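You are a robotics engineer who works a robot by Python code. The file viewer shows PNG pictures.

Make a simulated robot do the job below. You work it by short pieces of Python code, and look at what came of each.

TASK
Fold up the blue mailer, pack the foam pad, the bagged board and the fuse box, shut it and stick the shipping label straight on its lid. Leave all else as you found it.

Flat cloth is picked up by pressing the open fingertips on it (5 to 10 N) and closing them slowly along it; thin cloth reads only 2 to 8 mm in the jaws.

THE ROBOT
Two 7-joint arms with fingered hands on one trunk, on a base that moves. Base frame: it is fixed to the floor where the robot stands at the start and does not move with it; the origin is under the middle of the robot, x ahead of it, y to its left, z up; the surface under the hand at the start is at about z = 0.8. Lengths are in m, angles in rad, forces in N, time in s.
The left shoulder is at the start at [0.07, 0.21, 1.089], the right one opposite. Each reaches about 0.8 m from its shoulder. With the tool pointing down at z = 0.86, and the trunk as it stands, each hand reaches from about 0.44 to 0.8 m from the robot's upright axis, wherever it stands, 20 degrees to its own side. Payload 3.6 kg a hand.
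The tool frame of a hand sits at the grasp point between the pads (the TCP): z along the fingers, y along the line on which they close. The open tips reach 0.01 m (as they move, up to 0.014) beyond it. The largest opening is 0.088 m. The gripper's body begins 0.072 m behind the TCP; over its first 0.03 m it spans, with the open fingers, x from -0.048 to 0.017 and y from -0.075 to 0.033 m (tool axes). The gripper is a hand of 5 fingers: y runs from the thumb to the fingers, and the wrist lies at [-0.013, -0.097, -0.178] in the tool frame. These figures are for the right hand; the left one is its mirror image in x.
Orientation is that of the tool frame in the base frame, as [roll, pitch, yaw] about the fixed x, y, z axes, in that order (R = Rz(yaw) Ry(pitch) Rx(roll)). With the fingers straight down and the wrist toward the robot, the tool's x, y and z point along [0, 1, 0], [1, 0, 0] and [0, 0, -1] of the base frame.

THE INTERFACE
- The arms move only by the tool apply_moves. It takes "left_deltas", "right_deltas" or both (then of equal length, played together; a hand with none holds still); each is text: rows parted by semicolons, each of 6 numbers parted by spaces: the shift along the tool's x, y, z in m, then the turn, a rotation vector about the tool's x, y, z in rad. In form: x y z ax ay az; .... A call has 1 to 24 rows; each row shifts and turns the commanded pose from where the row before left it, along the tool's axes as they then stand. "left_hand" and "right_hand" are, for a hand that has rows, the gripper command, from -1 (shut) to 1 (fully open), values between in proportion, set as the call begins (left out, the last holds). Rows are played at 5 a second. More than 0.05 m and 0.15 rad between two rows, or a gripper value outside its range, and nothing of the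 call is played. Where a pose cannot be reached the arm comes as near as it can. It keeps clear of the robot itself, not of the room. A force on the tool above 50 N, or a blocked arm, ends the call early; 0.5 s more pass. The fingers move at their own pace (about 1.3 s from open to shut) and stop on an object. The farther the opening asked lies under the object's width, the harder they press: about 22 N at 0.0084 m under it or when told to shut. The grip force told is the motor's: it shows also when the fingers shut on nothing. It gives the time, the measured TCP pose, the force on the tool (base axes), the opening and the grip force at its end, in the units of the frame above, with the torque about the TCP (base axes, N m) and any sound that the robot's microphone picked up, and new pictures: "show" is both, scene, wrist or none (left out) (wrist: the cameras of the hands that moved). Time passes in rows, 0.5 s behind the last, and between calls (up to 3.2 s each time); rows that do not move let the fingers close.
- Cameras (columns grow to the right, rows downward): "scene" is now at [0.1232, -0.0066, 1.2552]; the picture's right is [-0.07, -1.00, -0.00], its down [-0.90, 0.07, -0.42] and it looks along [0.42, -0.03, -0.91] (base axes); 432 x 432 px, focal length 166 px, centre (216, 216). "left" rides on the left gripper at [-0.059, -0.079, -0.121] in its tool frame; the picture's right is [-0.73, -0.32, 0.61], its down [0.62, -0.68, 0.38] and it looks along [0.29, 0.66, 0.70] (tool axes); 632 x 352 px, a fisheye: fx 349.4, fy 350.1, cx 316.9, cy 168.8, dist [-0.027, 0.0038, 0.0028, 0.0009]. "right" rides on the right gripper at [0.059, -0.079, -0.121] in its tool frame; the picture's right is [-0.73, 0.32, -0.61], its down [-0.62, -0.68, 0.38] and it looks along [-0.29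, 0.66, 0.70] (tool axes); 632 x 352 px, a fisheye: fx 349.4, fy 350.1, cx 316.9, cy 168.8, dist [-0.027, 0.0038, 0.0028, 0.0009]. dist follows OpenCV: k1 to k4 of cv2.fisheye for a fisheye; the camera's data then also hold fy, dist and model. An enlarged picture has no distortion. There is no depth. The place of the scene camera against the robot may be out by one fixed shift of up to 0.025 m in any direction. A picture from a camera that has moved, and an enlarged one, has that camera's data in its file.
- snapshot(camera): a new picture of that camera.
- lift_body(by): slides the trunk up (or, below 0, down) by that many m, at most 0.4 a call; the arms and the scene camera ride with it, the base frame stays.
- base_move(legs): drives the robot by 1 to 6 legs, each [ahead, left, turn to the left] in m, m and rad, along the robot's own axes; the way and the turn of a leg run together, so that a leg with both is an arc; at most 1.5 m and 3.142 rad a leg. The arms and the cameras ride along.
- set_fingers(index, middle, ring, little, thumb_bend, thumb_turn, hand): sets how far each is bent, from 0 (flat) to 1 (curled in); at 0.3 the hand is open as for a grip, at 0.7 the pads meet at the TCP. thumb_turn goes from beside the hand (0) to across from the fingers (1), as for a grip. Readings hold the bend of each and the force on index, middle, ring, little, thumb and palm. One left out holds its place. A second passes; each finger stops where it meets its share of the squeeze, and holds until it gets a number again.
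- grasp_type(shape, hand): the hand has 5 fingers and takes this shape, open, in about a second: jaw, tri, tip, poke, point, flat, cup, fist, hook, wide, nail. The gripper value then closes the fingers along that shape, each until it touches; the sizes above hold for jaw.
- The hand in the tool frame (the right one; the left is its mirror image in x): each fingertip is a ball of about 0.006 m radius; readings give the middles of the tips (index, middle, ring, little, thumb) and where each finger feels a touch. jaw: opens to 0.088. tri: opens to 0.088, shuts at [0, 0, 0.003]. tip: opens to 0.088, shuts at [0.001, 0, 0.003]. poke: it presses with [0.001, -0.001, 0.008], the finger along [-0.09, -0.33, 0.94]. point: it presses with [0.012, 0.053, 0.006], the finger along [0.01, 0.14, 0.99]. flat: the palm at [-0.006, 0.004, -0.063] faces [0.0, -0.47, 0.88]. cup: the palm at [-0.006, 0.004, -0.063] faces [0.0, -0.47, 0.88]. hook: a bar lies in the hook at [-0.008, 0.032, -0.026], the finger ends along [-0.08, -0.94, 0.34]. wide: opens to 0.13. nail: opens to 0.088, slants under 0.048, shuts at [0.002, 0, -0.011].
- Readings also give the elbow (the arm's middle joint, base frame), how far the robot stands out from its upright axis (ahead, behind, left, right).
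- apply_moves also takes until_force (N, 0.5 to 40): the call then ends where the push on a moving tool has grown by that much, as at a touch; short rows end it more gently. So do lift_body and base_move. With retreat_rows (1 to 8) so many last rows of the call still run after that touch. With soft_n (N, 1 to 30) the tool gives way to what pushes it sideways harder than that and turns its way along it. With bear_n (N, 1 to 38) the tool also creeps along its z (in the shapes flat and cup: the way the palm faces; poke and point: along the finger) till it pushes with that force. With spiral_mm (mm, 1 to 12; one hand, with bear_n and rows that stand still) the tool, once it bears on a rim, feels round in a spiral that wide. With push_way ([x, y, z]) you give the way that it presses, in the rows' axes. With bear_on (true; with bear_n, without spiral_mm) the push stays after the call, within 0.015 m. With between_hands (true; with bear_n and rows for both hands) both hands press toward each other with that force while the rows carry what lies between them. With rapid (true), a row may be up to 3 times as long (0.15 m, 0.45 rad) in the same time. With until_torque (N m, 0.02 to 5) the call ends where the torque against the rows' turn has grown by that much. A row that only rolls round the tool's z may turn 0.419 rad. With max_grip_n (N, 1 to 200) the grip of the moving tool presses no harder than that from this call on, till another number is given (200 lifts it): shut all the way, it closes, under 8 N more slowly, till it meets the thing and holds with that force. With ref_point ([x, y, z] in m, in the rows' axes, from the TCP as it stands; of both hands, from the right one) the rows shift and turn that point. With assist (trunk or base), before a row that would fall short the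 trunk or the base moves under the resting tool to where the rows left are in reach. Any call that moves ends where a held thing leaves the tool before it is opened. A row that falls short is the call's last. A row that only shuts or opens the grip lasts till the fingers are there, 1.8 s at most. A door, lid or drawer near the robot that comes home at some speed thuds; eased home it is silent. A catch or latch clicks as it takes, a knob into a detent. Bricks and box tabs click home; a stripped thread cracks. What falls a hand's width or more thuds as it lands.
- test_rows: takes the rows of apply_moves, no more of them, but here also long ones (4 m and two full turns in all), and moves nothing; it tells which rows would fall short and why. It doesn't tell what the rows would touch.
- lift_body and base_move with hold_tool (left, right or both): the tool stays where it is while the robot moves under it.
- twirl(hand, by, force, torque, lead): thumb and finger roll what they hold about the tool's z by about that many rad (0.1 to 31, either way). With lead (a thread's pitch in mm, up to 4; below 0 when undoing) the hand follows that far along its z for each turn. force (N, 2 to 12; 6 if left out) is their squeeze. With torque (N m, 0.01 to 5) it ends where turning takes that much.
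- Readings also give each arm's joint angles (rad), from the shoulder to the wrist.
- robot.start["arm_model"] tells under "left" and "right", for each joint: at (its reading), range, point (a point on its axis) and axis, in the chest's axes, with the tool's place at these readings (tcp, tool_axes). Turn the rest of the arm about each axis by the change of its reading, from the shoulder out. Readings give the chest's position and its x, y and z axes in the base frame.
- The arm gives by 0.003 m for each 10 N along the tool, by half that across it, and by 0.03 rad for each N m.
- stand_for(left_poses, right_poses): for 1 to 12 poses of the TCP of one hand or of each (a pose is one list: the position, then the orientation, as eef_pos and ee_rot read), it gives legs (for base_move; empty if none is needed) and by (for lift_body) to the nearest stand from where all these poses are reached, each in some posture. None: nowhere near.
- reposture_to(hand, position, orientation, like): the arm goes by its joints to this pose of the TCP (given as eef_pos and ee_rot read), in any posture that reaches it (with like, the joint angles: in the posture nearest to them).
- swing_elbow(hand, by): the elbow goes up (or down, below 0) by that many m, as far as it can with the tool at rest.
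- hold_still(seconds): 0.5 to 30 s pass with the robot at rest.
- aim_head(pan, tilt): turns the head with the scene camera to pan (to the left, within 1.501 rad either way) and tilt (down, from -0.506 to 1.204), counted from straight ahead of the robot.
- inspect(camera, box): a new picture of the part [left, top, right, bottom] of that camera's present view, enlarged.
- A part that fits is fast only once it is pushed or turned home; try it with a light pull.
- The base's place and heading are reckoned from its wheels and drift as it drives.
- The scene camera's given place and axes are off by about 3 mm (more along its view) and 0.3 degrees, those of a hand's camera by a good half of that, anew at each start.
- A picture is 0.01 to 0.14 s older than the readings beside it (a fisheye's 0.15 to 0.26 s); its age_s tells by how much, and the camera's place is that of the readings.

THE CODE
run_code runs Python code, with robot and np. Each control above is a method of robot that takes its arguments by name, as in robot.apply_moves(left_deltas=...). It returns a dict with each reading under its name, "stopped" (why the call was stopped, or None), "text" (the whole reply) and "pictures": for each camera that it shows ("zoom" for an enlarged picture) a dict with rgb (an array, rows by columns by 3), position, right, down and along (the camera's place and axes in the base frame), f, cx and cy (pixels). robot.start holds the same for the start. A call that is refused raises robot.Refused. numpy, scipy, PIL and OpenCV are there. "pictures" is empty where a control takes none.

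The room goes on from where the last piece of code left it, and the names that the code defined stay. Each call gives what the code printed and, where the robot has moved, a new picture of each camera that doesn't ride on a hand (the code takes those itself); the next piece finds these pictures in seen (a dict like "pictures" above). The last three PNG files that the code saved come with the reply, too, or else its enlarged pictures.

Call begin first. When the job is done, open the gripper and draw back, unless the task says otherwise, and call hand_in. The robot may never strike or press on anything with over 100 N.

Request:
begin()

```text
The code runs in /workdir/runs/start0.
time_s: 0.0
left_eef_pos: [0.4098, 0.0215, 1.0446]
left_ee_rot: [3.141, -0.001, 1.574]
left_wrist_force: [-0.3, 0.2, -0.8]
left_wrist_torque: [0.03, 0.01, 0.01]
left_grip_width: 0.0875
left_gripper_force: 0.0
left_shape: jaw
left_bend: [0.3, 0.3, 0.3, 0.3, 0.3, 0.97]
left_finger forces: [0.1, 0.0, 0.0, 0.0, 0.1, 0.0]
left_fingertips: [[-0.0055, 0.0491, 0.0016], [0.009, 0.0511, 0.0033], [0.0225, 0.0506, -0.0002], [0.037, 0.0478, -0.0153], [0.0001, -0.0502, 0.0013]]
left_joint angles: [2.271, 0.473, -1.758, 2.187, 1.515, -1.41, 1.716]
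left_elbow: [0.2906, 0.3237, 1.269]
right_eef_pos: [0.3591, -0.3901, 1.0557]
right_ee_rot: [-3.139, -0.001, 1.57]
right_wrist_force: [-0.9, 0.1, 0.5]
right_wrist_torque: [0.02, 0.0, 0.04]
right_grip_width: 0.0877
right_gripper_force: 0.1
right_shape: jaw
right_bend: [0.3, 0.3, 0.3, 0.3, 0.3, 0.97]
right_finger forces: [0.0, 0.1, 0.0, 0.0, 0.1, 0.0]
right_fingertips: [[0.0057, 0.0488, 0.0019], [-0.0089, 0.0498, 0.003], [-0.0226, 0.0506, 0.0002], [-0.0359, 0.0478, -0.0153], [0.0, -0.0499, 0.0008]]
right_joint angles: [0.834, 2.108, -0.52, 2.267, -1.309, 1.025, -2.712]
right_elbow: [-0.0197, -0.4795, 1.206]
trunk travel left (down, up): [-0.625, 0.315]
robot x, y, heading: [0.0016, -0.0024, 0.004]
stands out: [0.474, 0.267, 0.385, 0.557]
chest position: [0.0025, -0.002, 1.0897]
chest axes: [[1.0, 0.0, -0.0016], [0.0, 1.0, 0.0011], [0.0016, -0.0011, 1.0]]
head pan, tilt: [-0.072, 1.133]
at 0 s; pictures: scene
```

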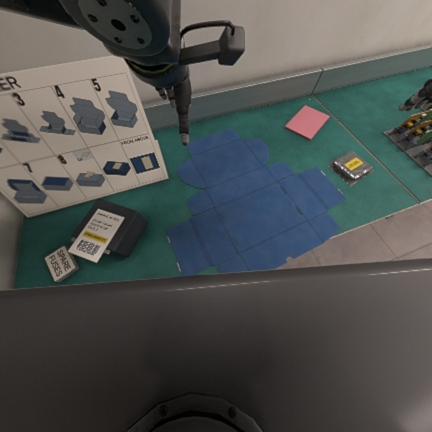

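```python
from PIL import Image
import json
print(robot.start.keys())
print(robot.start['arm_model'])
def sv(p,name):
    Image.fromarray(p['rgb'].astype(np.uint8)).save(name)
r=robot.inspect(camera='scene',box=[0,50,180,230]); sv(r['pictures']['zoom'],'a.png'); print(r['text'])
r=robot.inspect(camera='scene',box=[150,90,380,320]); sv(r['pictures']['zoom'],'b.png')
r=robot.inspect(camera='scene',box=[20,170,160,310]); sv(r['pictures']['zoom'],'c.png')
print({k:v for k,v in r['pictures']['zoom'].items() if k!='rgb'})
```

```text
dict_keys(['stopped', 'text', 'time_s', 'left_eef_pos', 'left_ee_rot', 'left_wrist_force', 'left_wrist_torque', 'left_grip_width', 'left_gripper_force', 'left_shape', 'left_bend', 'left_finger forces', 'left_fingertips', 'left_joint angles', 'left_elbow', 'right_eef_pos', 'right_ee_rot', 'right_wrist_force', 'right_wrist_torque', 'right_grip_width', 'right_gripper_force', 'right_shape', 'right_bend', 'right_finger forces', 'right_fingertips', 'right_joint angles', 'right_elbow', 'trunk travel left (down, up)', 'robot x, y, heading', 'stands out', 'chest position', 'chest axes', 'head pan, tilt', 'pictures', 'arm_model'])
{'left': {'at': [2.2705, 0.47264, -1.75842, 2.18637, 1.51477, -1.41058, 1.71514], 'range': [[-1.15192, 2.96706], [-0.40143, 2.56563], [-2.56563, 2.56563], [0.03491, 2.51327], [-2.86234, 2.86234], [-1.41372, 1.41372], [-3.00197, 3.00197]], 'point': [[0.0683, 0.1436, 0.0001], [0.0683, 0.2115, 0.0], [0.1309, 0.2535, 0.0528], [0.2905, 0.3259, 0.1803], [0.3129, 0.231, 0.1768], [0.3099, 0.0374, 0.1349], [0.3431, 0.0374, 0.0911]], 'axis': [[0.0, -1.0, 0.0011], [-0.6451, 0.0009, 0.7641], [-0.6803, -0.4559, -0.5739], [0.569, 0.1651, -0.8056], [0.0156, 0.9773, 0.2113], [-0.7891, 0.1418, -0.5976], [-0.6037, 0.0004, 0.7972]], 'slides': [False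, False, False, False, False, False, False], 'tcp': [0.4072, 0.0247, -0.0427], 'tool_axes': [[-0.0014, 1.0, -0.0016], [1.0, 0.0014, 0.0024], [0.0024, -0.0016, -1.0]]}, 'right': {'at': [0.83374, 2.10801, -0.51941, 2.26736, -1.30952, 1.02416, -2.71207], 'range': [[-1.15192, 2.96706], [-0.40143, 2.56563], [-2.56563, 2.56563], [0.03491, 2.51327], [-2.86234, 2.86234], [-1.41372, 1.41372], [-3.00197, 3.00197]], 'point': [[0.0683, -0.1411, 0.0004], [0.0683, -0.209, 0.0005], [0.0334, -0.2881, 0.0322], [-0.0219, -0.4799, 0.1165], [0.0733, -0.4706, 0.1359], [0.258, -0.4, 0.1465], [0.2912, -0.4001, 0.1026]], 'axis': [[0.0, -1.0, 0.0011], [-0.6709, -0.0008, -0.7415], [-0.3794, -0.8588, 0.3443], [-0.22, 0.4452, 0.868], [0.9328, 0.3564, 0.0536], [-0.3326, 0.9086, -0.2527], [0.6035, -0.0009, -0.7974]], 'slides': [False, False, False, False, False, False, False], 'tcp': [0.3553, -0.3876, -0.0311], 'tool_axes': [[-0.0007, 1.0, -0.0016], [1.0, 0.0007, 0.0021], [0.0021, -0.0016, -1.0]]}}
2.40 times; it has an f, cx and cy of its own
{'position': array([ 0.1232, -0.0066,  1.2552]), 'right': array([-0.0722, -0.9974, -0.001 ]), 'down': array([-0.9036,  0.0658, -0.4233]), 'along': array([ 0.4222, -0.0296, -0.906 ]), 'f': 511.3, 'cx': 604.8, 'cy': 141.9, 'age_s': 0.034}
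at 0 s; pictures: a.png, b.png, c.png
```

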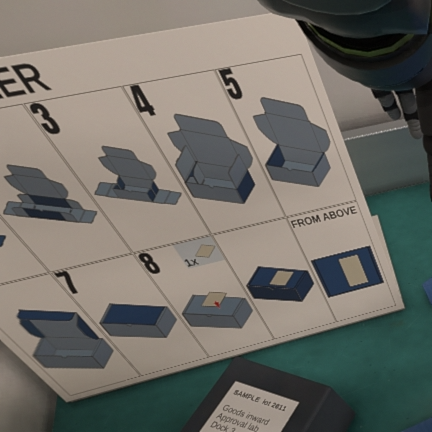

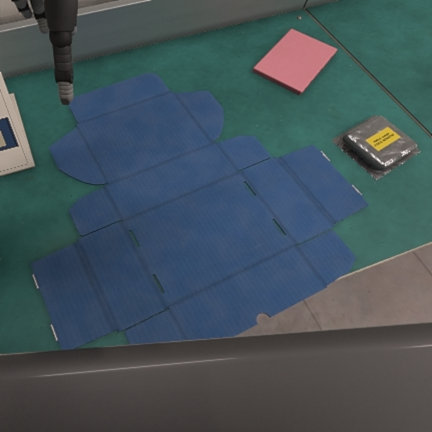

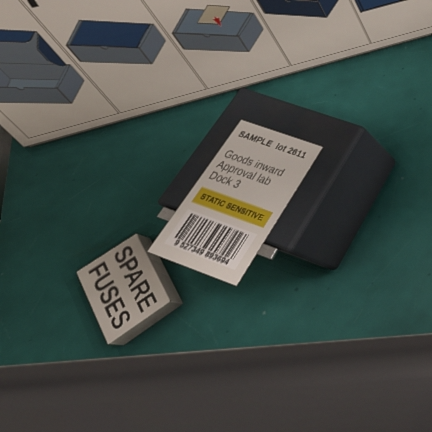

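```python
r=robot.snapshot(camera='left'); sv(r['pictures']['left'],'a.png')
r=robot.snapshot(camera='right'); sv(r['pictures']['right'],'b.png')
r=robot.aim_head(pan=0.7,tilt=0.75); print(r['text'])
```

```text
time_s: 1.5
left_eef_pos: [0.41, 0.0215, 1.0451]
left_ee_rot: [-3.141, -0.002, 1.574]
left_wrist_force: [1.0, 0.6, 0.3]
left_wrist_torque: [-0.02, -0.01, -0.01]
left_grip_width: 0.0875
left_gripper_force: 0.1
left_shape: jaw
left_bend: [0.3, 0.3, 0.3, 0.3, 0.3, 0.97]
left_finger forces: [0.0, 0.0, 0.0, 0.0, 0.0, 0.0]
left_fingertips: [[-0.0055, 0.0491, 0.0016], [0.009, 0.0511, 0.0033], [0.0225, 0.0506, -0.0002], [0.037, 0.0478, -0.0153], [0.0001, -0.0502, 0.0013]]
left_joint angles: [2.271, 0.471, -1.758, 2.183, 1.517, -1.412, 1.712]
left_elbow: [0.2931, 0.3262, 1.2706]
right_eef_pos: [0.3593, -0.3901, 1.0558]
right_ee_rot: [-3.139, -0.002, 1.57]
right_wrist_force: [-1.0, -0.4, 1.3]
right_wrist_torque: [0.01, -0.02, 0.03]
right_grip_width: 0.0877
right_gripper_force: 0.0
right_shape: jaw
right_bend: [0.3, 0.3, 0.3, 0.3, 0.3, 0.97]
right_finger forces: [0.0, 0.0, 0.0, 0.0, 0.1, 0.0]
right_fingertips: [[0.0057, 0.0488, 0.0019], [-0.0089, 0.0498, 0.003], [-0.0226, 0.0506, 0.0002], [-0.0359, 0.0478, -0.0153], [0.0, -0.0499, 0.0008]]
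right_joint angles: [0.833, 2.107, -0.518, 2.265, -1.309, 1.026, -2.712]
right_elbow: [-0.0197, -0.4795, 1.206]
trunk travel left (down, up): [-0.625, 0.315]
robot x, y, heading: [0.0016, -0.0024, 0.004]
stands out: [0.475, 0.267, 0.385, 0.557]
chest position: [0.0025, -0.002, 1.0897]
chest axes: [[1.0, 0.0, -0.0016], [0.0, 1.0, 0.0011], [0.0016, -0.0011, 1.0]]
head pan, tilt: [0.702, 0.75]
at 2 s; pictures: scene, a.png, b.png
```

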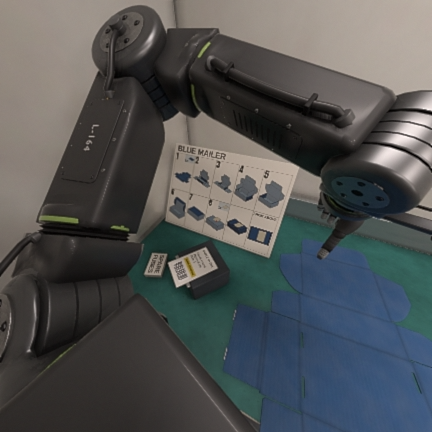

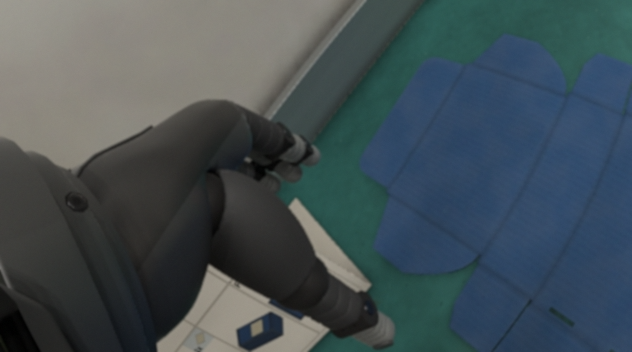

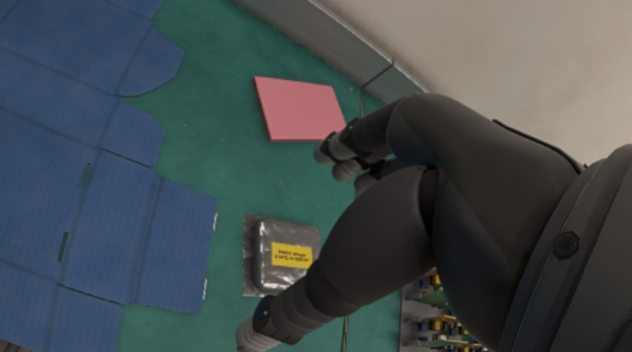

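```python
def zoom(box,name,cam='scene',scale=2):
    r=robot.inspect(camera=cam,box=list(map(int,box))); p=r['pictures']['zoom']
    im=Image.fromarray(p['rgb'].astype(np.uint8)); im=im.resize((im.width*scale,im.height*scale),Image.BICUBIC); im.save(name); return p
zoom([160,135,305,280],'a.png')
zoom([165,145,235,215],'b.png')
zoom([222,160,292,230],'c.png')
```

```text
at 2 s; pictures: a.png, b.png, c.png
```

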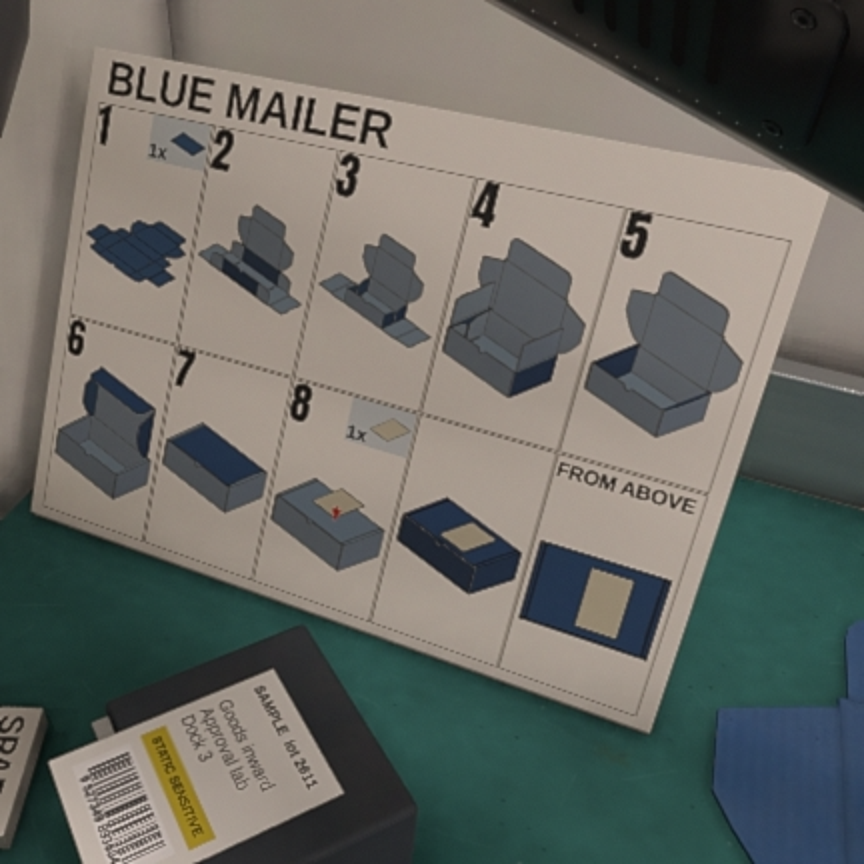

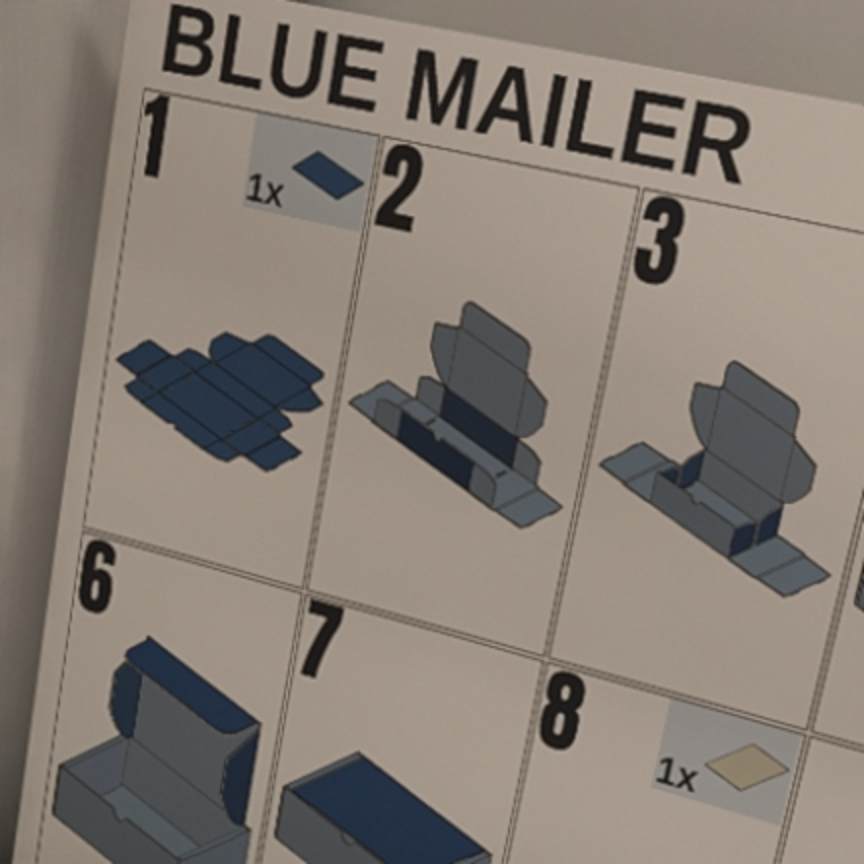

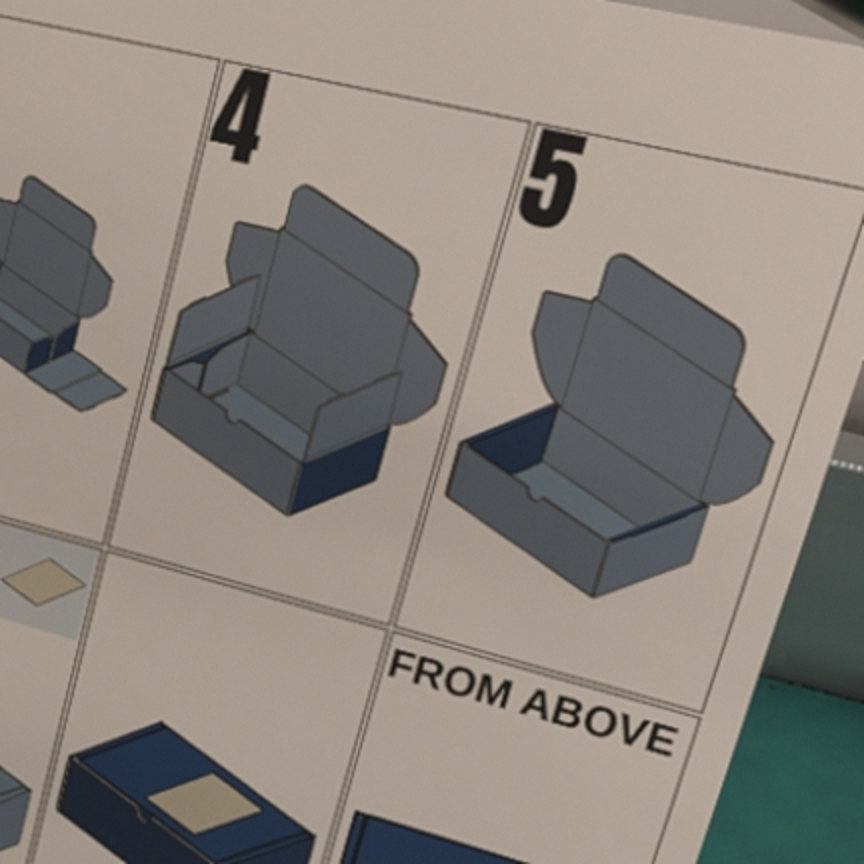

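```python
zoom([160,185,230,255],'a.png')
zoom([215,195,285,265],'b.png')
zoom([135,230,235,330],'c.png')
```

```text
at 2 s; pictures: a.png, b.png, c.png
```

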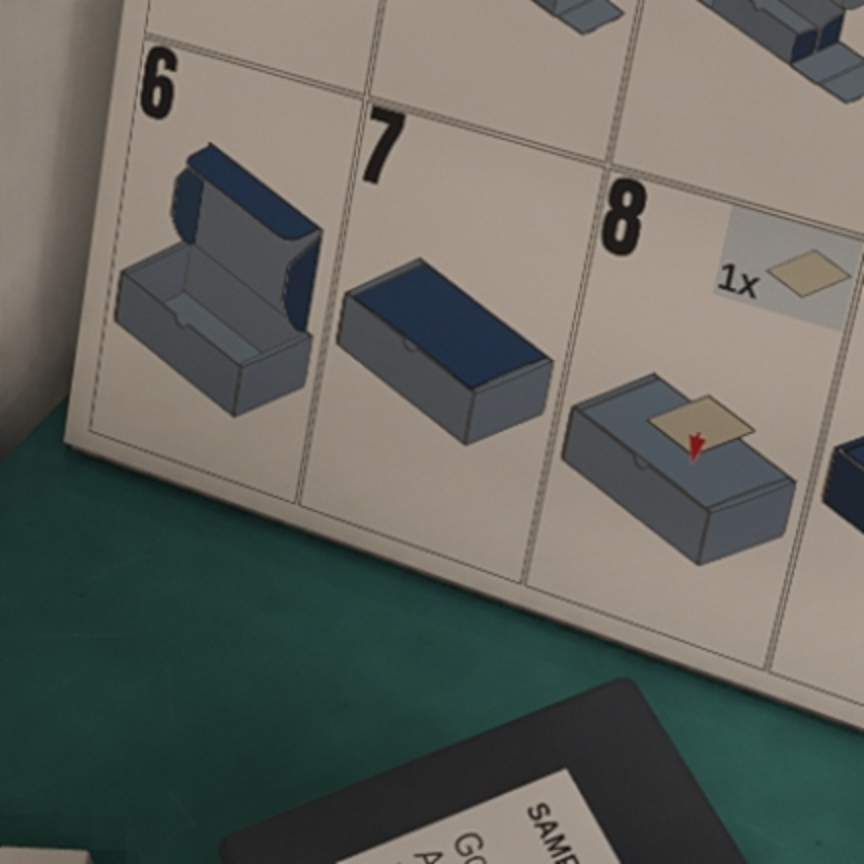

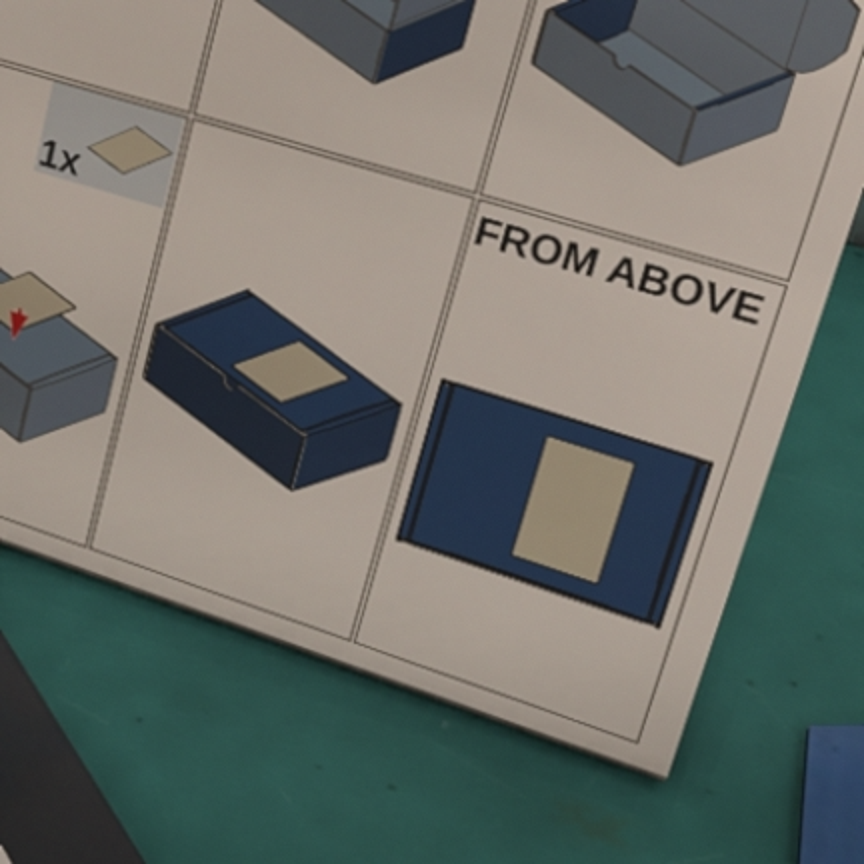

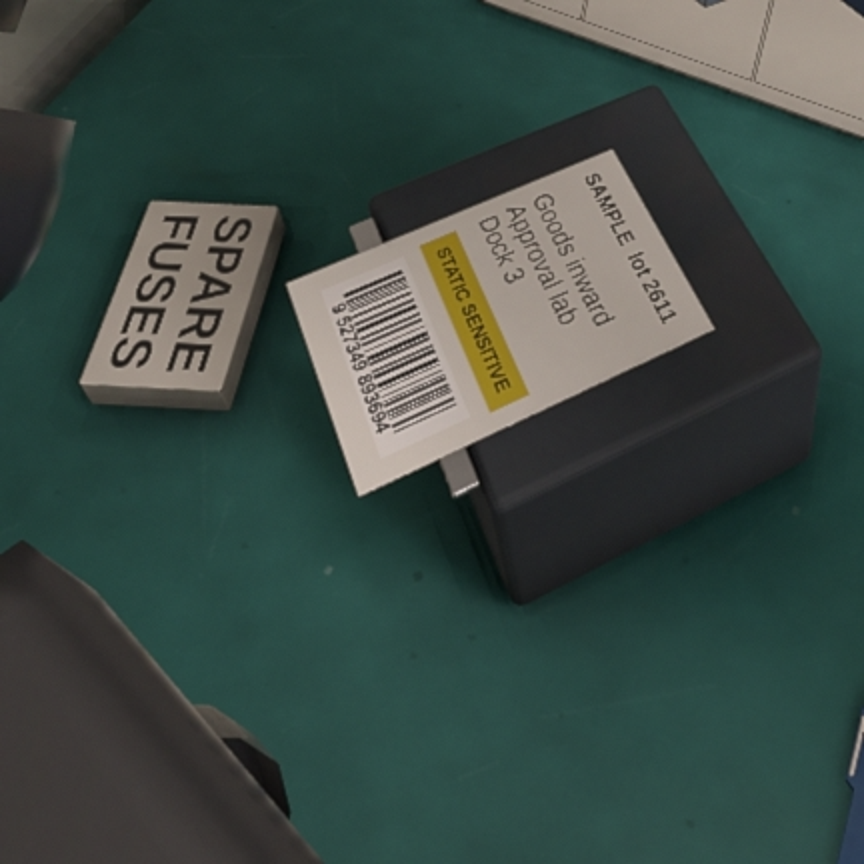

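```python
import cv2
from scipy.spatial.transform import Rotation as Rot
np.set_printoptions(precision=4,suppress=True,linewidth=150)
def proj(p,P):
    P=np.asarray(P,float); d=P-p['position']
    x=d@p['right']; y=d@p['down']; z=d@p['along']
    if p.get('dist') is not None and 'fish' in str(p.get('model','')):
        r=np.hypot(x,y); th=np.arctan2(r,z); k=p['dist']
        td=th*(1+k[0]*th**2+k[1]*th**4+k[2]*th**6+k[3]*th**8)
        s=td/np.maximum(r,1e-9)
        return np.stack([p['f']*x*s+p['cx'],p.get('fy',p['f'])*y*s+p['cy']],-1)
    z=np.where(z>1e-3,z,1e-9)
    return np.stack([p['f']*x/z+p['cx'],p['f']*y/z+p['cy']],-1)
def ray(p,u,v):
    if p.get('dist') is not None and 'fish' in str(p.get('model','')):
        a=(u-p['cx'])/p['f']; b=(v-p['cy'])/p.get('fy',p['f']); td=np.hypot(a,b); k=p['dist']; th=td
        for i in range(20): th=td/(1+k[0]*th**2+k[1]*th**4+k[2]*th**6+k[3]*th**8)
        s=np.sin(th)/max(td,1e-9); d=a*s*p['right']+b*s*p['down']+np.cos(th)*p['along']
    else:
        d=(u-p['cx'])/p['f']*p['right']+(v-p['cy'])/p['f']*p['down']+p['along']
    return d/np.linalg.norm(d)
def hit(p,u,v,z):
    d=ray(p,u,v); return p['position']+d*(z-p['position'][2])/d[2]
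def ortho(p,x0,x1,y0,y1,z,res=0.001):
    xs=np.arange(x1,x0,-res); ys=np.arange(y1,y0,-res)
    X,Y=np.meshgrid(xs,ys,indexing='ij'); P=np.stack([X,Y,np.full_like(X,z)],-1)
    uv=proj(p,P).astype(np.float32)
    return cv2.remap(p['rgb'].astype(np.uint8),uv[...,0],uv[...,1],cv2.INTER_CUBIC)
r=robot.aim_head(pan=0.0,tilt=1.0)
p=r['pictures']['scene']
o=ortho(p,0,0.8,-0.6,0.6,0.8); Image.fromarray(o).save('a.png')
pl=robot.snapshot(camera='left')['pictures']['left']; print({k:v for k,v in pl.items() if k!='rgb'})
pr=robot.snapshot(camera='right')['pictures']['right']
Image.fromarray(ortho(pl,0,0.8,-0.6,0.6,0.8)).save('b.png')
Image.fromarray(ortho(pr,0,0.8,-0.6,0.6,0.8)).save('c.png')
```

```text
{'position': array([ 0.3316, -0.037 ,  1.167 ]), 'right': array([-0.3222, -0.7256, -0.608 ]), 'down': array([-0.683 ,  0.623 , -0.3814]), 'along': array([ 0.6556,  0.2923, -0.6963]), 'f': 349.4, 'cx': 316.9, 'cy': 168.8, 'fy': 350.1, 'dist': array([-0.027 ,  0.0038,  0.0028,  0.0009]), 'model': 'fisheye', 'age_s': 0.219}
at 3 s; pictures: scene, a.png, b.png, c.png
```

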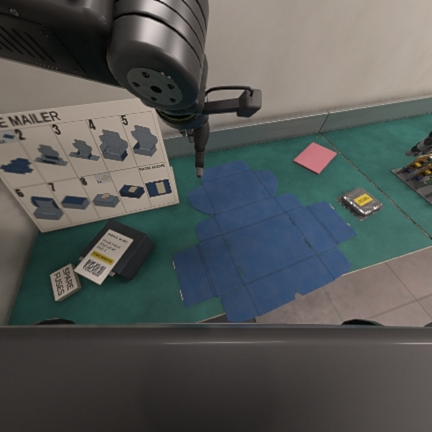

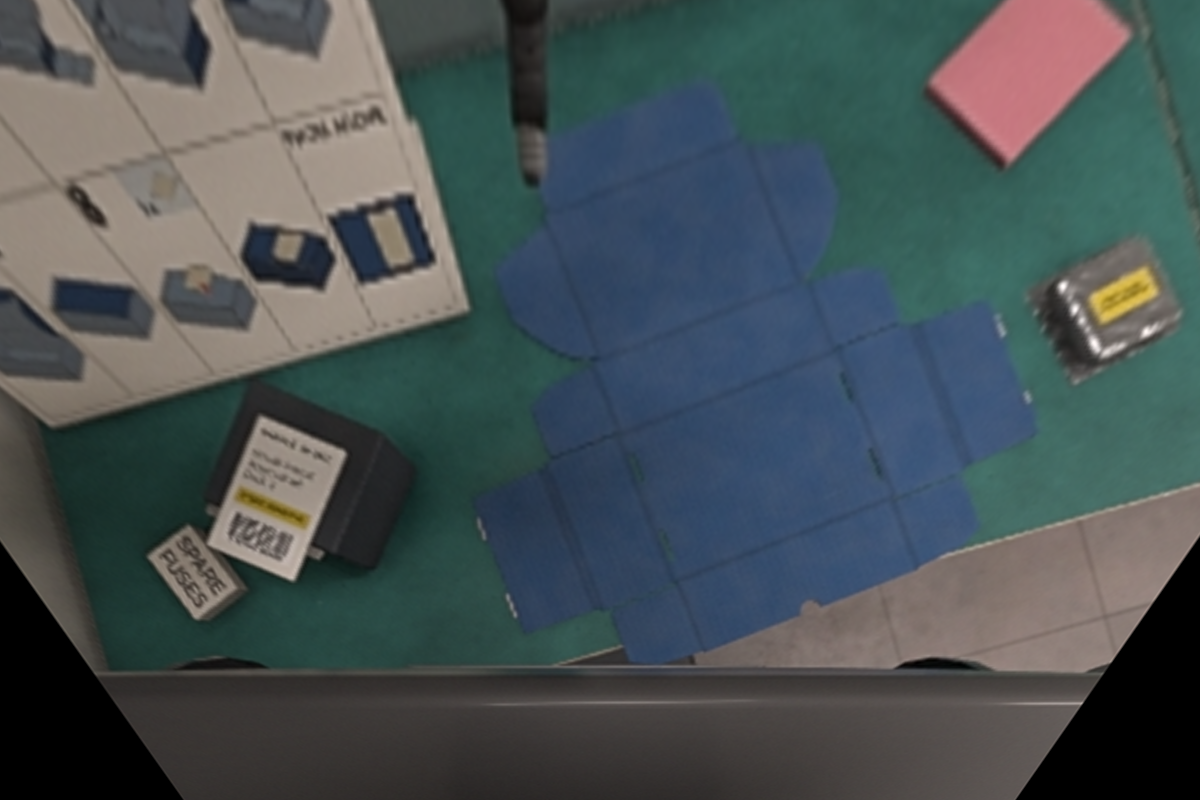

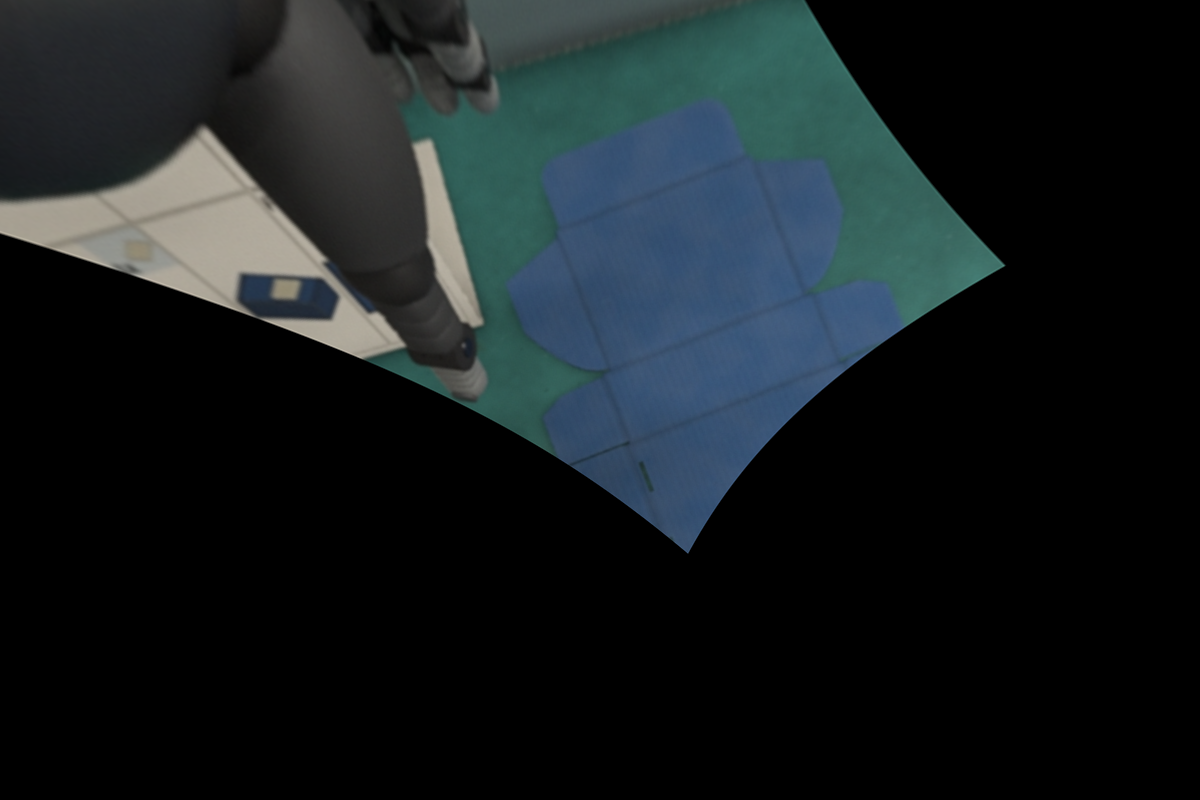

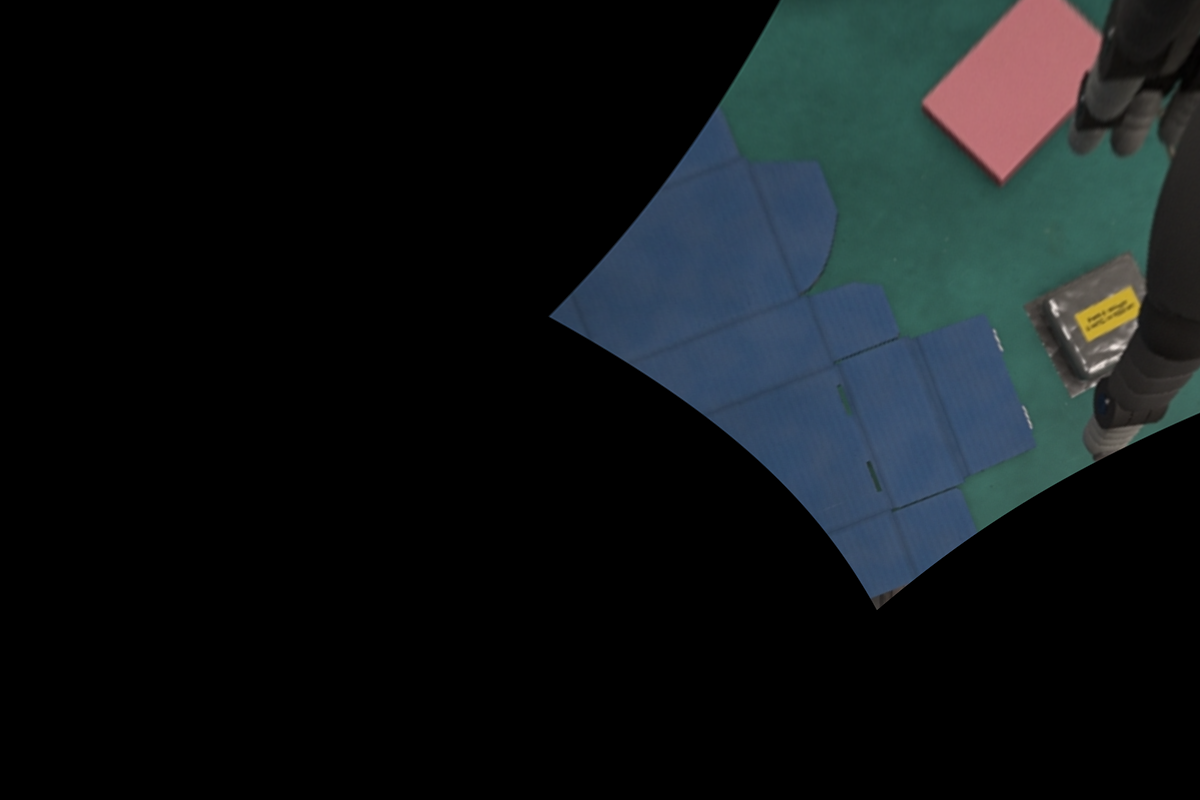

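```python
r=robot.aim_head(pan=-1.2,tilt=0.8); sv(r['pictures']['scene'],'a.png')
r=robot.aim_head(pan=1.5,tilt=0.7); sv(r['pictures']['scene'],'b.png')
r=robot.aim_head(pan=-0.5,tilt=1.1); 
zoom([60,100,300,340],'c.png')
```

```text
at 10 s; pictures: scene, a.png, b.png, c.png
```

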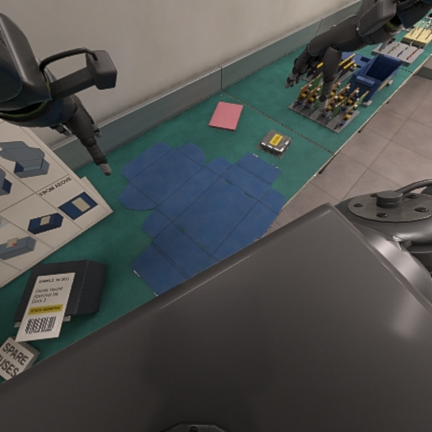

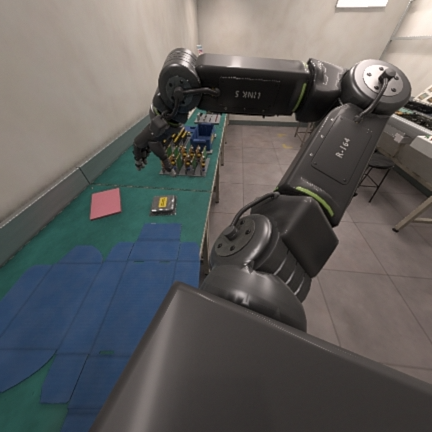

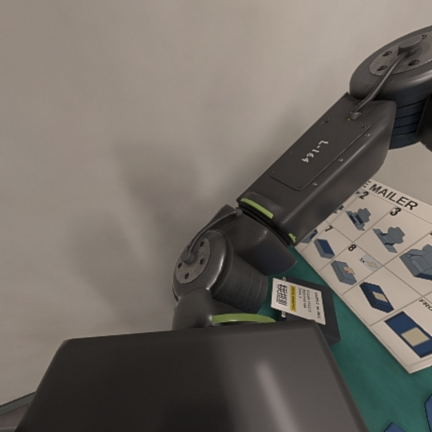

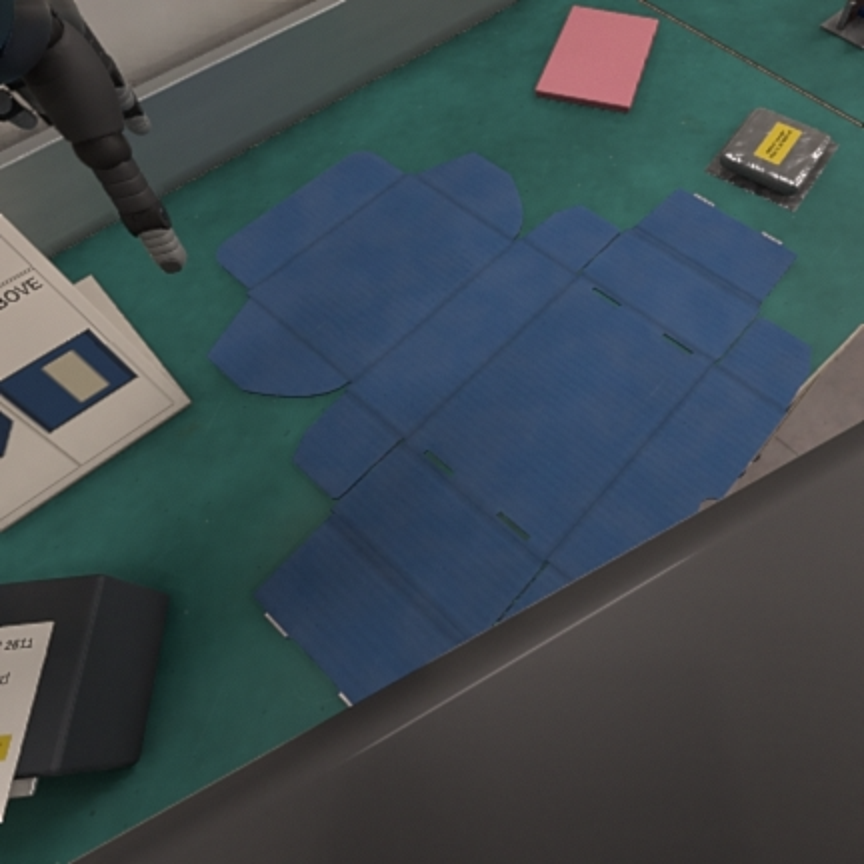

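```python
from scipy.optimize import least_squares
AM=robot.start['arm_model']
def fk_chest(h,q,all=False):
    m=AM[h]; R=np.eye(3); t=np.zeros(3); pts=[]
    for i in range(7):
        a=np.array(m['axis'][i]); a/=np.linalg.norm(a); p=np.array(m['point'][i])
        pts.append(R@p+t)
        Ri=Rot.from_rotvec(a*(q[i]-m['at'][i])).as_matrix()
        t=R@(p-Ri@p)+t; R=R@Ri
    P=R@np.array(m['tcp'])+t; RR=R@np.array(m['tool_axes']).T
    return (P,RR,pts) if all else (P,RR)
S=robot.hold_still(seconds=0.5)
for h in ['left','right']:
    P,R=fk_chest(h,S[h+'_joint angles']); C=np.array(S['chest axes']).T
    print(h,C@P+S['chest position'],S[h+'_eef_pos'],(C@R).round(3))
print({k:type(v) for k,v in S.items()})
import inspect as _i
print([a for a in dir(robot) if not a.startswith('_')])
```

```text
left [0.4098 0.0225 1.0467] [0.41, 0.0213, 1.0445] [[-0.001  1.     0.002]
 [ 1.     0.001  0.001]
 [ 0.001  0.002 -1.   ]]
right [ 0.358  -0.3901  1.058 ] [0.3592, -0.3901, 1.0558] [[ 0.001  1.     0.   ]
 [ 1.    -0.001  0.   ]
 [ 0.     0.    -1.   ]]
{'stopped': <class 'NoneType'>, 'text': <class 'str'>, 'time_s': <class 'float'>, 'left_eef_pos': <class 'list'>, 'left_ee_rot': <class 'list'>, 'left_wrist_force': <class 'list'>, 'left_mean force': <class 'list'>, 'left_wrist_torque': <class 'list'>, 'left_grip_width': <class 'float'>, 'left_gripper_force': <class 'float'>, 'left_shape': <class 'str'>, 'left_bend': <class 'list'>, 'left_finger forces': <class 'list'>, 'left_fingertips': <class 'list'>, 'left_joint angles': <class 'list'>, 'left_elbow': <class 'list'>, 'right_eef_pos': <class 'list'>, 'right_ee_rot': <class 'list'>, 'right_wrist_force': <class 'list'>, 'right_mean force': <class 'list'>, 'right_wrist_torque': <class 'list'>, 'right_grip_width': <class 'float'>,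 'right_gripper_force': <class 'float'>, 'right_shape': <class 'str'>, 'right_bend': <class 'list'>, 'right_finger forces': <class 'list'>, 'right_fingertips': <class 'list'>, 'right_joint angles': <class 'list'>, 'right_elbow': <class 'list'>, 'trunk travel left (down, up)': <class 'list'>, 'robot x, y, heading': <class 'list'>, 'stands out': <class 'list'>, 'chest position': <class 'list'>, 'chest axes': <class 'list'>, 'head pan, tilt': <class 'list'>, 'pictures': <class 'dict'>}
['Refused', 'start']
at 10 s; pictures: scene
```

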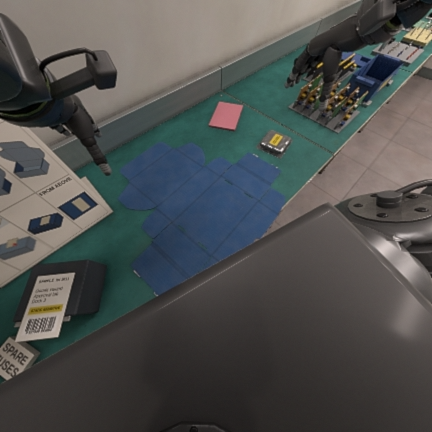

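```python
r=robot.base_move(legs=[[-0.15,0,0],[0,-0.32,0],[0,0,0.34]]); print(r['text'])
r=robot.aim_head(pan=0,tilt=0.95)
```

```text
time_s: 14.9
left_eef_pos: [0.231, -0.1632, 1.0448]
left_ee_rot: [-3.14, -0.003, 1.917]
left_wrist_force: [-0.1, 0.6, 0.6]
left_wrist_torque: [-0.01, -0.01, -0.01]
left_grip_width: 0.0875
left_gripper_force: 0.1
left_shape: jaw
left_bend: [0.3, 0.3, 0.3, 0.3, 0.3, 0.97]
left_finger forces: [0.1, 0.0, 0.0, 0.0, 0.1, 0.0]
left_fingertips: [[-0.0055, 0.0491, 0.0016], [0.009, 0.0511, 0.0033], [0.0225, 0.0506, -0.0002], [0.037, 0.0478, -0.0153], [0.0001, -0.0502, 0.0013]]
left_joint angles: [2.271, 0.471, -1.758, 2.185, 1.517, -1.412, 1.714]
left_elbow: [0.0177, 0.0803, 1.2665]
right_eef_pos: [0.3199, -0.5693, 1.0554]
right_ee_rot: [-3.14, -0.002, 1.915]
right_wrist_force: [-0.9, 0.0, 0.4]
right_wrist_torque: [0.0, -0.02, -0.05]
right_grip_width: 0.0877
right_gripper_force: 0.0
right_shape: jaw
right_bend: [0.3, 0.3, 0.3, 0.3, 0.3, 0.97]
right_finger forces: [0.0, 0.1, 0.0, 0.0, 0.0, 0.0]
right_fingertips: [[0.0057, 0.0488, 0.0019], [-0.0089, 0.0498, 0.003], [-0.0226, 0.0506, 0.0002], [-0.0359, 0.0478, -0.0153], [0.0, -0.0499, 0.0008]]
right_joint angles: [0.833, 2.107, -0.518, 2.265, -1.307, 1.026, -2.712]
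right_elbow: [-0.0065, -0.7833, 1.2055]
trunk travel left (down, up): [-0.625, 0.315]
robot x, y, heading: [-0.1487, -0.325, 0.34]
stands out: [0.474, 0.267, 0.384, 0.557]
chest position: [-0.1463, -0.3232, 1.0878]
chest axes: [[0.9415, 0.3371, -0.0014], [-0.3371, 0.9415, 0.0015], [0.0018, -0.0009, 1.0]]
head pan, tilt: [-0.501, 1.101]
at 16 s; pictures: scene
```

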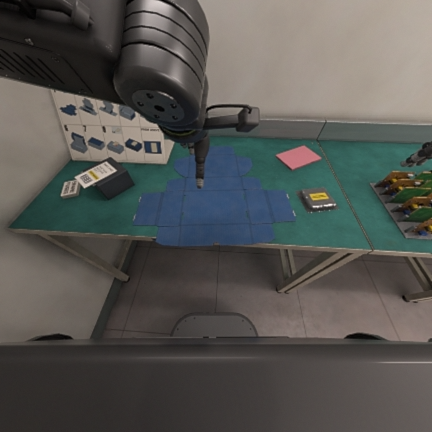

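```python
TH=0.345
def Rz(a): return Rot.from_rotvec([0,0,a]).as_matrix()
def Ry(a): return Rot.from_rotvec([0,a,0]).as_matrix()
def Rx(a): return Rot.from_rotvec([a,0,0]).as_matrix()
rad=np.radians
WO=np.array([0.325,-0.15,0.8]); WR=Rz(TH)   # work frame
def w2b(p): return WO+np.asarray(p,float)@WR.T
def b2w(p): return (np.asarray(p,float)-WO)@WR
DOWN=np.array([[0,1,0],[1,0,0],[0,0,-1.]]).T
ST={}
def upd(r):
    for k,v in r.items():
        if k not in('pictures',): ST[k]=v
    return r
upd(r)
def pose(h):
    return b2w(ST[h+'_eef_pos']), WR.T@Rot.from_euler('xyz',ST[h+'_ee_rot']).as_matrix()
def chestT():
    C=np.array(ST['chest axes']).T; return np.array(ST['chest position']),C
def ik(h,pw,Rw,seeds=None,n=12,dz=0,dxy=(0,0),dth=0,q0=None):
    c,C=chestT(); c=c+WR@np.array([dxy[0],dxy[1],dz]); C=Rz(dth)@C
    P=C.T@(w2b(pw)-c); R=C.T@WR@Rw
    rg=np.array(AM[h]['range']); out=[]
    rs=np.random.RandomState(0)
    if seeds is None: seeds=[np.array(ST[h+'_joint angles'])]+[rg[:,0]+(rg[:,1]-rg[:,0])*(0.1+0.8*rs.rand(7)) for i in range(n)]
    for s in seeds:
        s=np.clip(s,rg[:,0]+1e-3,rg[:,1]-1e-3)
        def f(q):
            p,r=fk_chest(h,q); return np.r_[(p-P)*5,Rot.from_matrix(r@R.T).as_rotvec(),0.003*(q-s)]
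        o=least_squares(f,s,bounds=(rg[:,0],rg[:,1]),max_nfev=60)
        e=np.linalg.norm(o.fun[:6])
        if e<0.01:
            el=b2w(C@fk_chest(h,o.x,True)[2][3]+c)
            out.append((o.x,el,np.min(np.minimum(o.x-rg[:,0],rg[:,1]-o.x))))
    return out
print(pose('left'),pose('right'), b2w(ST['chest position']))
import time
t=time.time()
for h,p in [('left',[0,0.15,0.1]),('right',[0,-0.15,0.1])]:
    for q,el,m in ik(h,p,DOWN): print(h,q.round(2),el.round(2),round(m,2))
print(time.time()-t)
```

```text
(array([-0.0926,  0.0196,  0.2446]), array([[-0.0002,  1.    , -0.0016],
       [ 1.    ,  0.0002,  0.002 ],
       [ 0.002 , -0.0016, -1.    ]])) (array([-0.1465, -0.3926,  0.2555]), array([[ 0.0008,  1.    , -0.0016],
       [ 1.    , -0.0008,  0.002 ],
       [ 0.002 , -0.0016, -1.    ]])) [-0.5019 -0.0034  0.2878]
left [ 1.99  0.82 -2.09  2.14  1.02 -1.11  1.5 ] [-0.22  0.41  0.37] 0.31
left [ 1.45  0.89 -1.47  2.14  0.9  -1.41  1.27] [-0.22  0.43  0.27] 0.0
left [ 1.45  0.89 -1.47  2.13 -2.24  1.41 -1.87] [-0.22  0.43  0.27] 0.0
left [ 1.45  0.89 -1.47  2.14  0.9  -1.41  1.27] [-0.22  0.43  0.27] 0.0
left [-0.82  2.57  0.61  2.14 -2.07  0.79 -1.42] [-0.22  0.36  0.45] 0.0
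left [ 1.45  0.89 -1.47  2.14  0.9  -1.41  1.27] [-0.22  0.43  0.27] 0.0
left [ 1.45  0.89 -1.47  2.13 -2.24  1.41 -1.87] [-0.22  0.43  0.27] 0.0
left [ 1.45  0.89 -1.47  2.14  0.9  -1.41  1.27] [-0.22  0.43  0.27] 0.0
right [ 1.46  0.87 -1.48  2.13 -2.24  1.41 -1.85] [-0.22 -0.43  0.27] 0.0
right [ 1.46  0.87 -1.48  2.13  0.9  -1.41  1.29] [-0.22 -0.43  0.27] 0.0
right [ 1.46  0.87 -1.48  2.13 -2.24  1.41 -1.85] [-0.22 -0.43  0.27] 0.0
right [ 1.46  0.87 -1.48  2.13  0.9  -1.41  1.29] [-0.22 -0.43  0.27] 0.0
right [-0.84  2.57  0.64  2.13 -2.07  0.81 -1.42] [-0.22 -0.37  0.45] 0.0
right [ 1.46  0.87 -1.48  2.13  0.9  -1.41  1.29] [-0.22 -0.43  0.27] 0.0
right [ 1.46  0.87 -1.48  2.13 -2.24  1.41 -1.85] [-0.22 -0.43  0.27] 0.0
right [ 1.46  0.87 -1.48  2.13  0.9  -1.41  1.29] [-0.22 -0.43  0.27] 0.0
3.8768045902252197
at 16 s; pictures: none, as the robot has not moved
```

```python
from scipy.spatial.transform import Slerp
CMD={h:pose(h) for h in('left','right')}
def sync(*hs):
    for h in (hs or ('left','right')): CMD[h]=pose(h)
def Tl(yaw=0,pitch=0,roll=0):
    # yaw about world z; pitch>0 tips fingers forward(+x); roll>0 tips fingers toward +y ; degrees
    return Rz(rad(yaw))@Ry(-rad(pitch))@Rx(rad(roll))@DOWN
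def interp(a,b,n):
    rv=Rot.from_matrix(a[1].T@b[1]).as_rotvec()
    return [(a[0]+(b[0]-a[0])*k/n, a[1]@Rot.from_rotvec(rv*k/n).as_matrix()) for k in range(1,n+1)]
def nsteps(a,b,ds,da):
    return max(1,int(np.ceil(np.linalg.norm(b[0]-a[0])/ds-1e-6)),int(np.ceil(np.linalg.norm(Rot.from_matrix(a[1].T@b[1]).as_rotvec())/da-1e-6)))
def rowstr(a,ps):
    out=[]
    for b in ps:
        d=a[1].T@(b[0]-a[0]); rv=Rot.from_matrix(a[1].T@b[1]).as_rotvec()
        out.append(' '.join('%.5f'%v for v in np.r_[d,rv])); a=b
    return '; '.join(out)
def norm(h,w):
    if w is None: return None
    if isinstance(w,tuple) or not isinstance(w[0],(tuple,list,np.ndarray)): w=[w]
    out=[]; R=CMD[h][1]
    for x in w:
        if isinstance(x,tuple): R=x[1]; p=x[0]
        else: p=x
        out.append((np.array(p,float),R))
    return out
def status(hs=('left','right')):
    for h in hs:
        p,R=pose(h); F=WR.T@np.array(ST[h+'_wrist_force']); 
        e=p-CMD[h][0]; ea=np.degrees(np.linalg.norm(Rot.from_matrix(R.T@CMD[h][1]).as_rotvec()))
        print(h[0].upper(),'p',p.round(4),'err',(e*1000).round(1),'%.1fdeg'%ea,'F',F.round(1),'w',ST[h+'_grip_width'],'ff',ST[h+'_finger forces'],'q',np.round(ST[h+'_joint angles'],2))
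KNOWN=None
def extra(r):
    ls=[l for l in r['text'].split('\n') if not any(l.startswith(k) for k in ('left_','right_','time_s','trunk travel','robot x','stands out','chest ','head pan'))]
    if ls: print('  >>',' | '.join(ls))
    for k in r:
        if 'sound' in k or 'heard' in k: print('  SOUND',k,r[k])
def go(L=None,R=None,ds=0.04,da=0.14,lh=None,rh=None,quiet=False,hold=0,test=False,**kw):
    W={'left':norm('left',L),'right':norm('right',R)}; hs=[h for h in W if W[h]]
    m=max(len(W[h]) for h in hs)
    for h in hs: W[h]=W[h]+[W[h][-1]]*(m-len(W[h]))
    path={h:[] for h in hs}; cur={h:CMD[h] for h in hs}
    for i in range(m):
        n=max(nsteps(cur[h],W[h][i],ds,da) for h in hs)
        for h in hs: path[h]+=interp(cur[h],W[h][i],n); cur[h]=W[h][i]
    for h in hs: path[h]+=[path[h][-1]]*hold
    N=len(path[hs[0]]); r=None
    if test:
        idx=sorted(set(np.linspace(0,N-1,min(N,24)).round().astype(int)))
        r=robot.test_rows(**{h+'_deltas':rowstr(CMD[h],[path[h][i] for i in idx]) for h in hs}); print(r['text']); return r
    for s in range(0,N,24):
        a={h+'_deltas':rowstr(CMD[h],path[h][s:s+24]) for h in hs}
        if lh is not None: a['left_hand']=lh
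        if rh is not None: a['right_hand']=rh
        r=upd(robot.apply_moves(**a,**kw)); extra(r)
        for h in hs: CMD[h]=path[h][s:s+24][-1]
        if r['stopped']:
            print('STOPPED:',r['stopped']); 
            if not quiet: status(hs)
            sync(*hs); return r
    if not quiet: status(hs)
    return r
def lift(by,**kw):
    r=upd(robot.lift_body(by=by,**kw)); extra(r); sync(); return r
go(L=([-0.08,0.3,0.22],Tl(-20,20)),R=([-0.08,-0.3,0.22],Tl(20,20)))
```

```text
>> left joints allow a turn about the tool's z of: [1.745, -0.349] | right joints allow a turn about the tool's z of: [0.349, -0.175]
L p [-0.0828  0.3013  0.2199] err [-2.8  1.3 -0.1] 0.3deg F [ 0.3  0.1 -1.3] w 0.0875 ff [0.1, 0.0, 0.0, 0.0, 0.2, 0.0] q [ 2.37  1.78 -2.    2.4   1.4  -0.98  0.38]
R p [-0.0795 -0.2991  0.2232] err [0.5 0.9 3.2] 0.2deg F [-0.1  0.6  0.5] w 0.0879 ff [0.0, 0.0, 0.0, 0.0, 0.1, 0.0] q [ 0.82  1.87 -0.64  2.4  -1.7   0.61 -2.65]
at 19 s; pictures: scene
```

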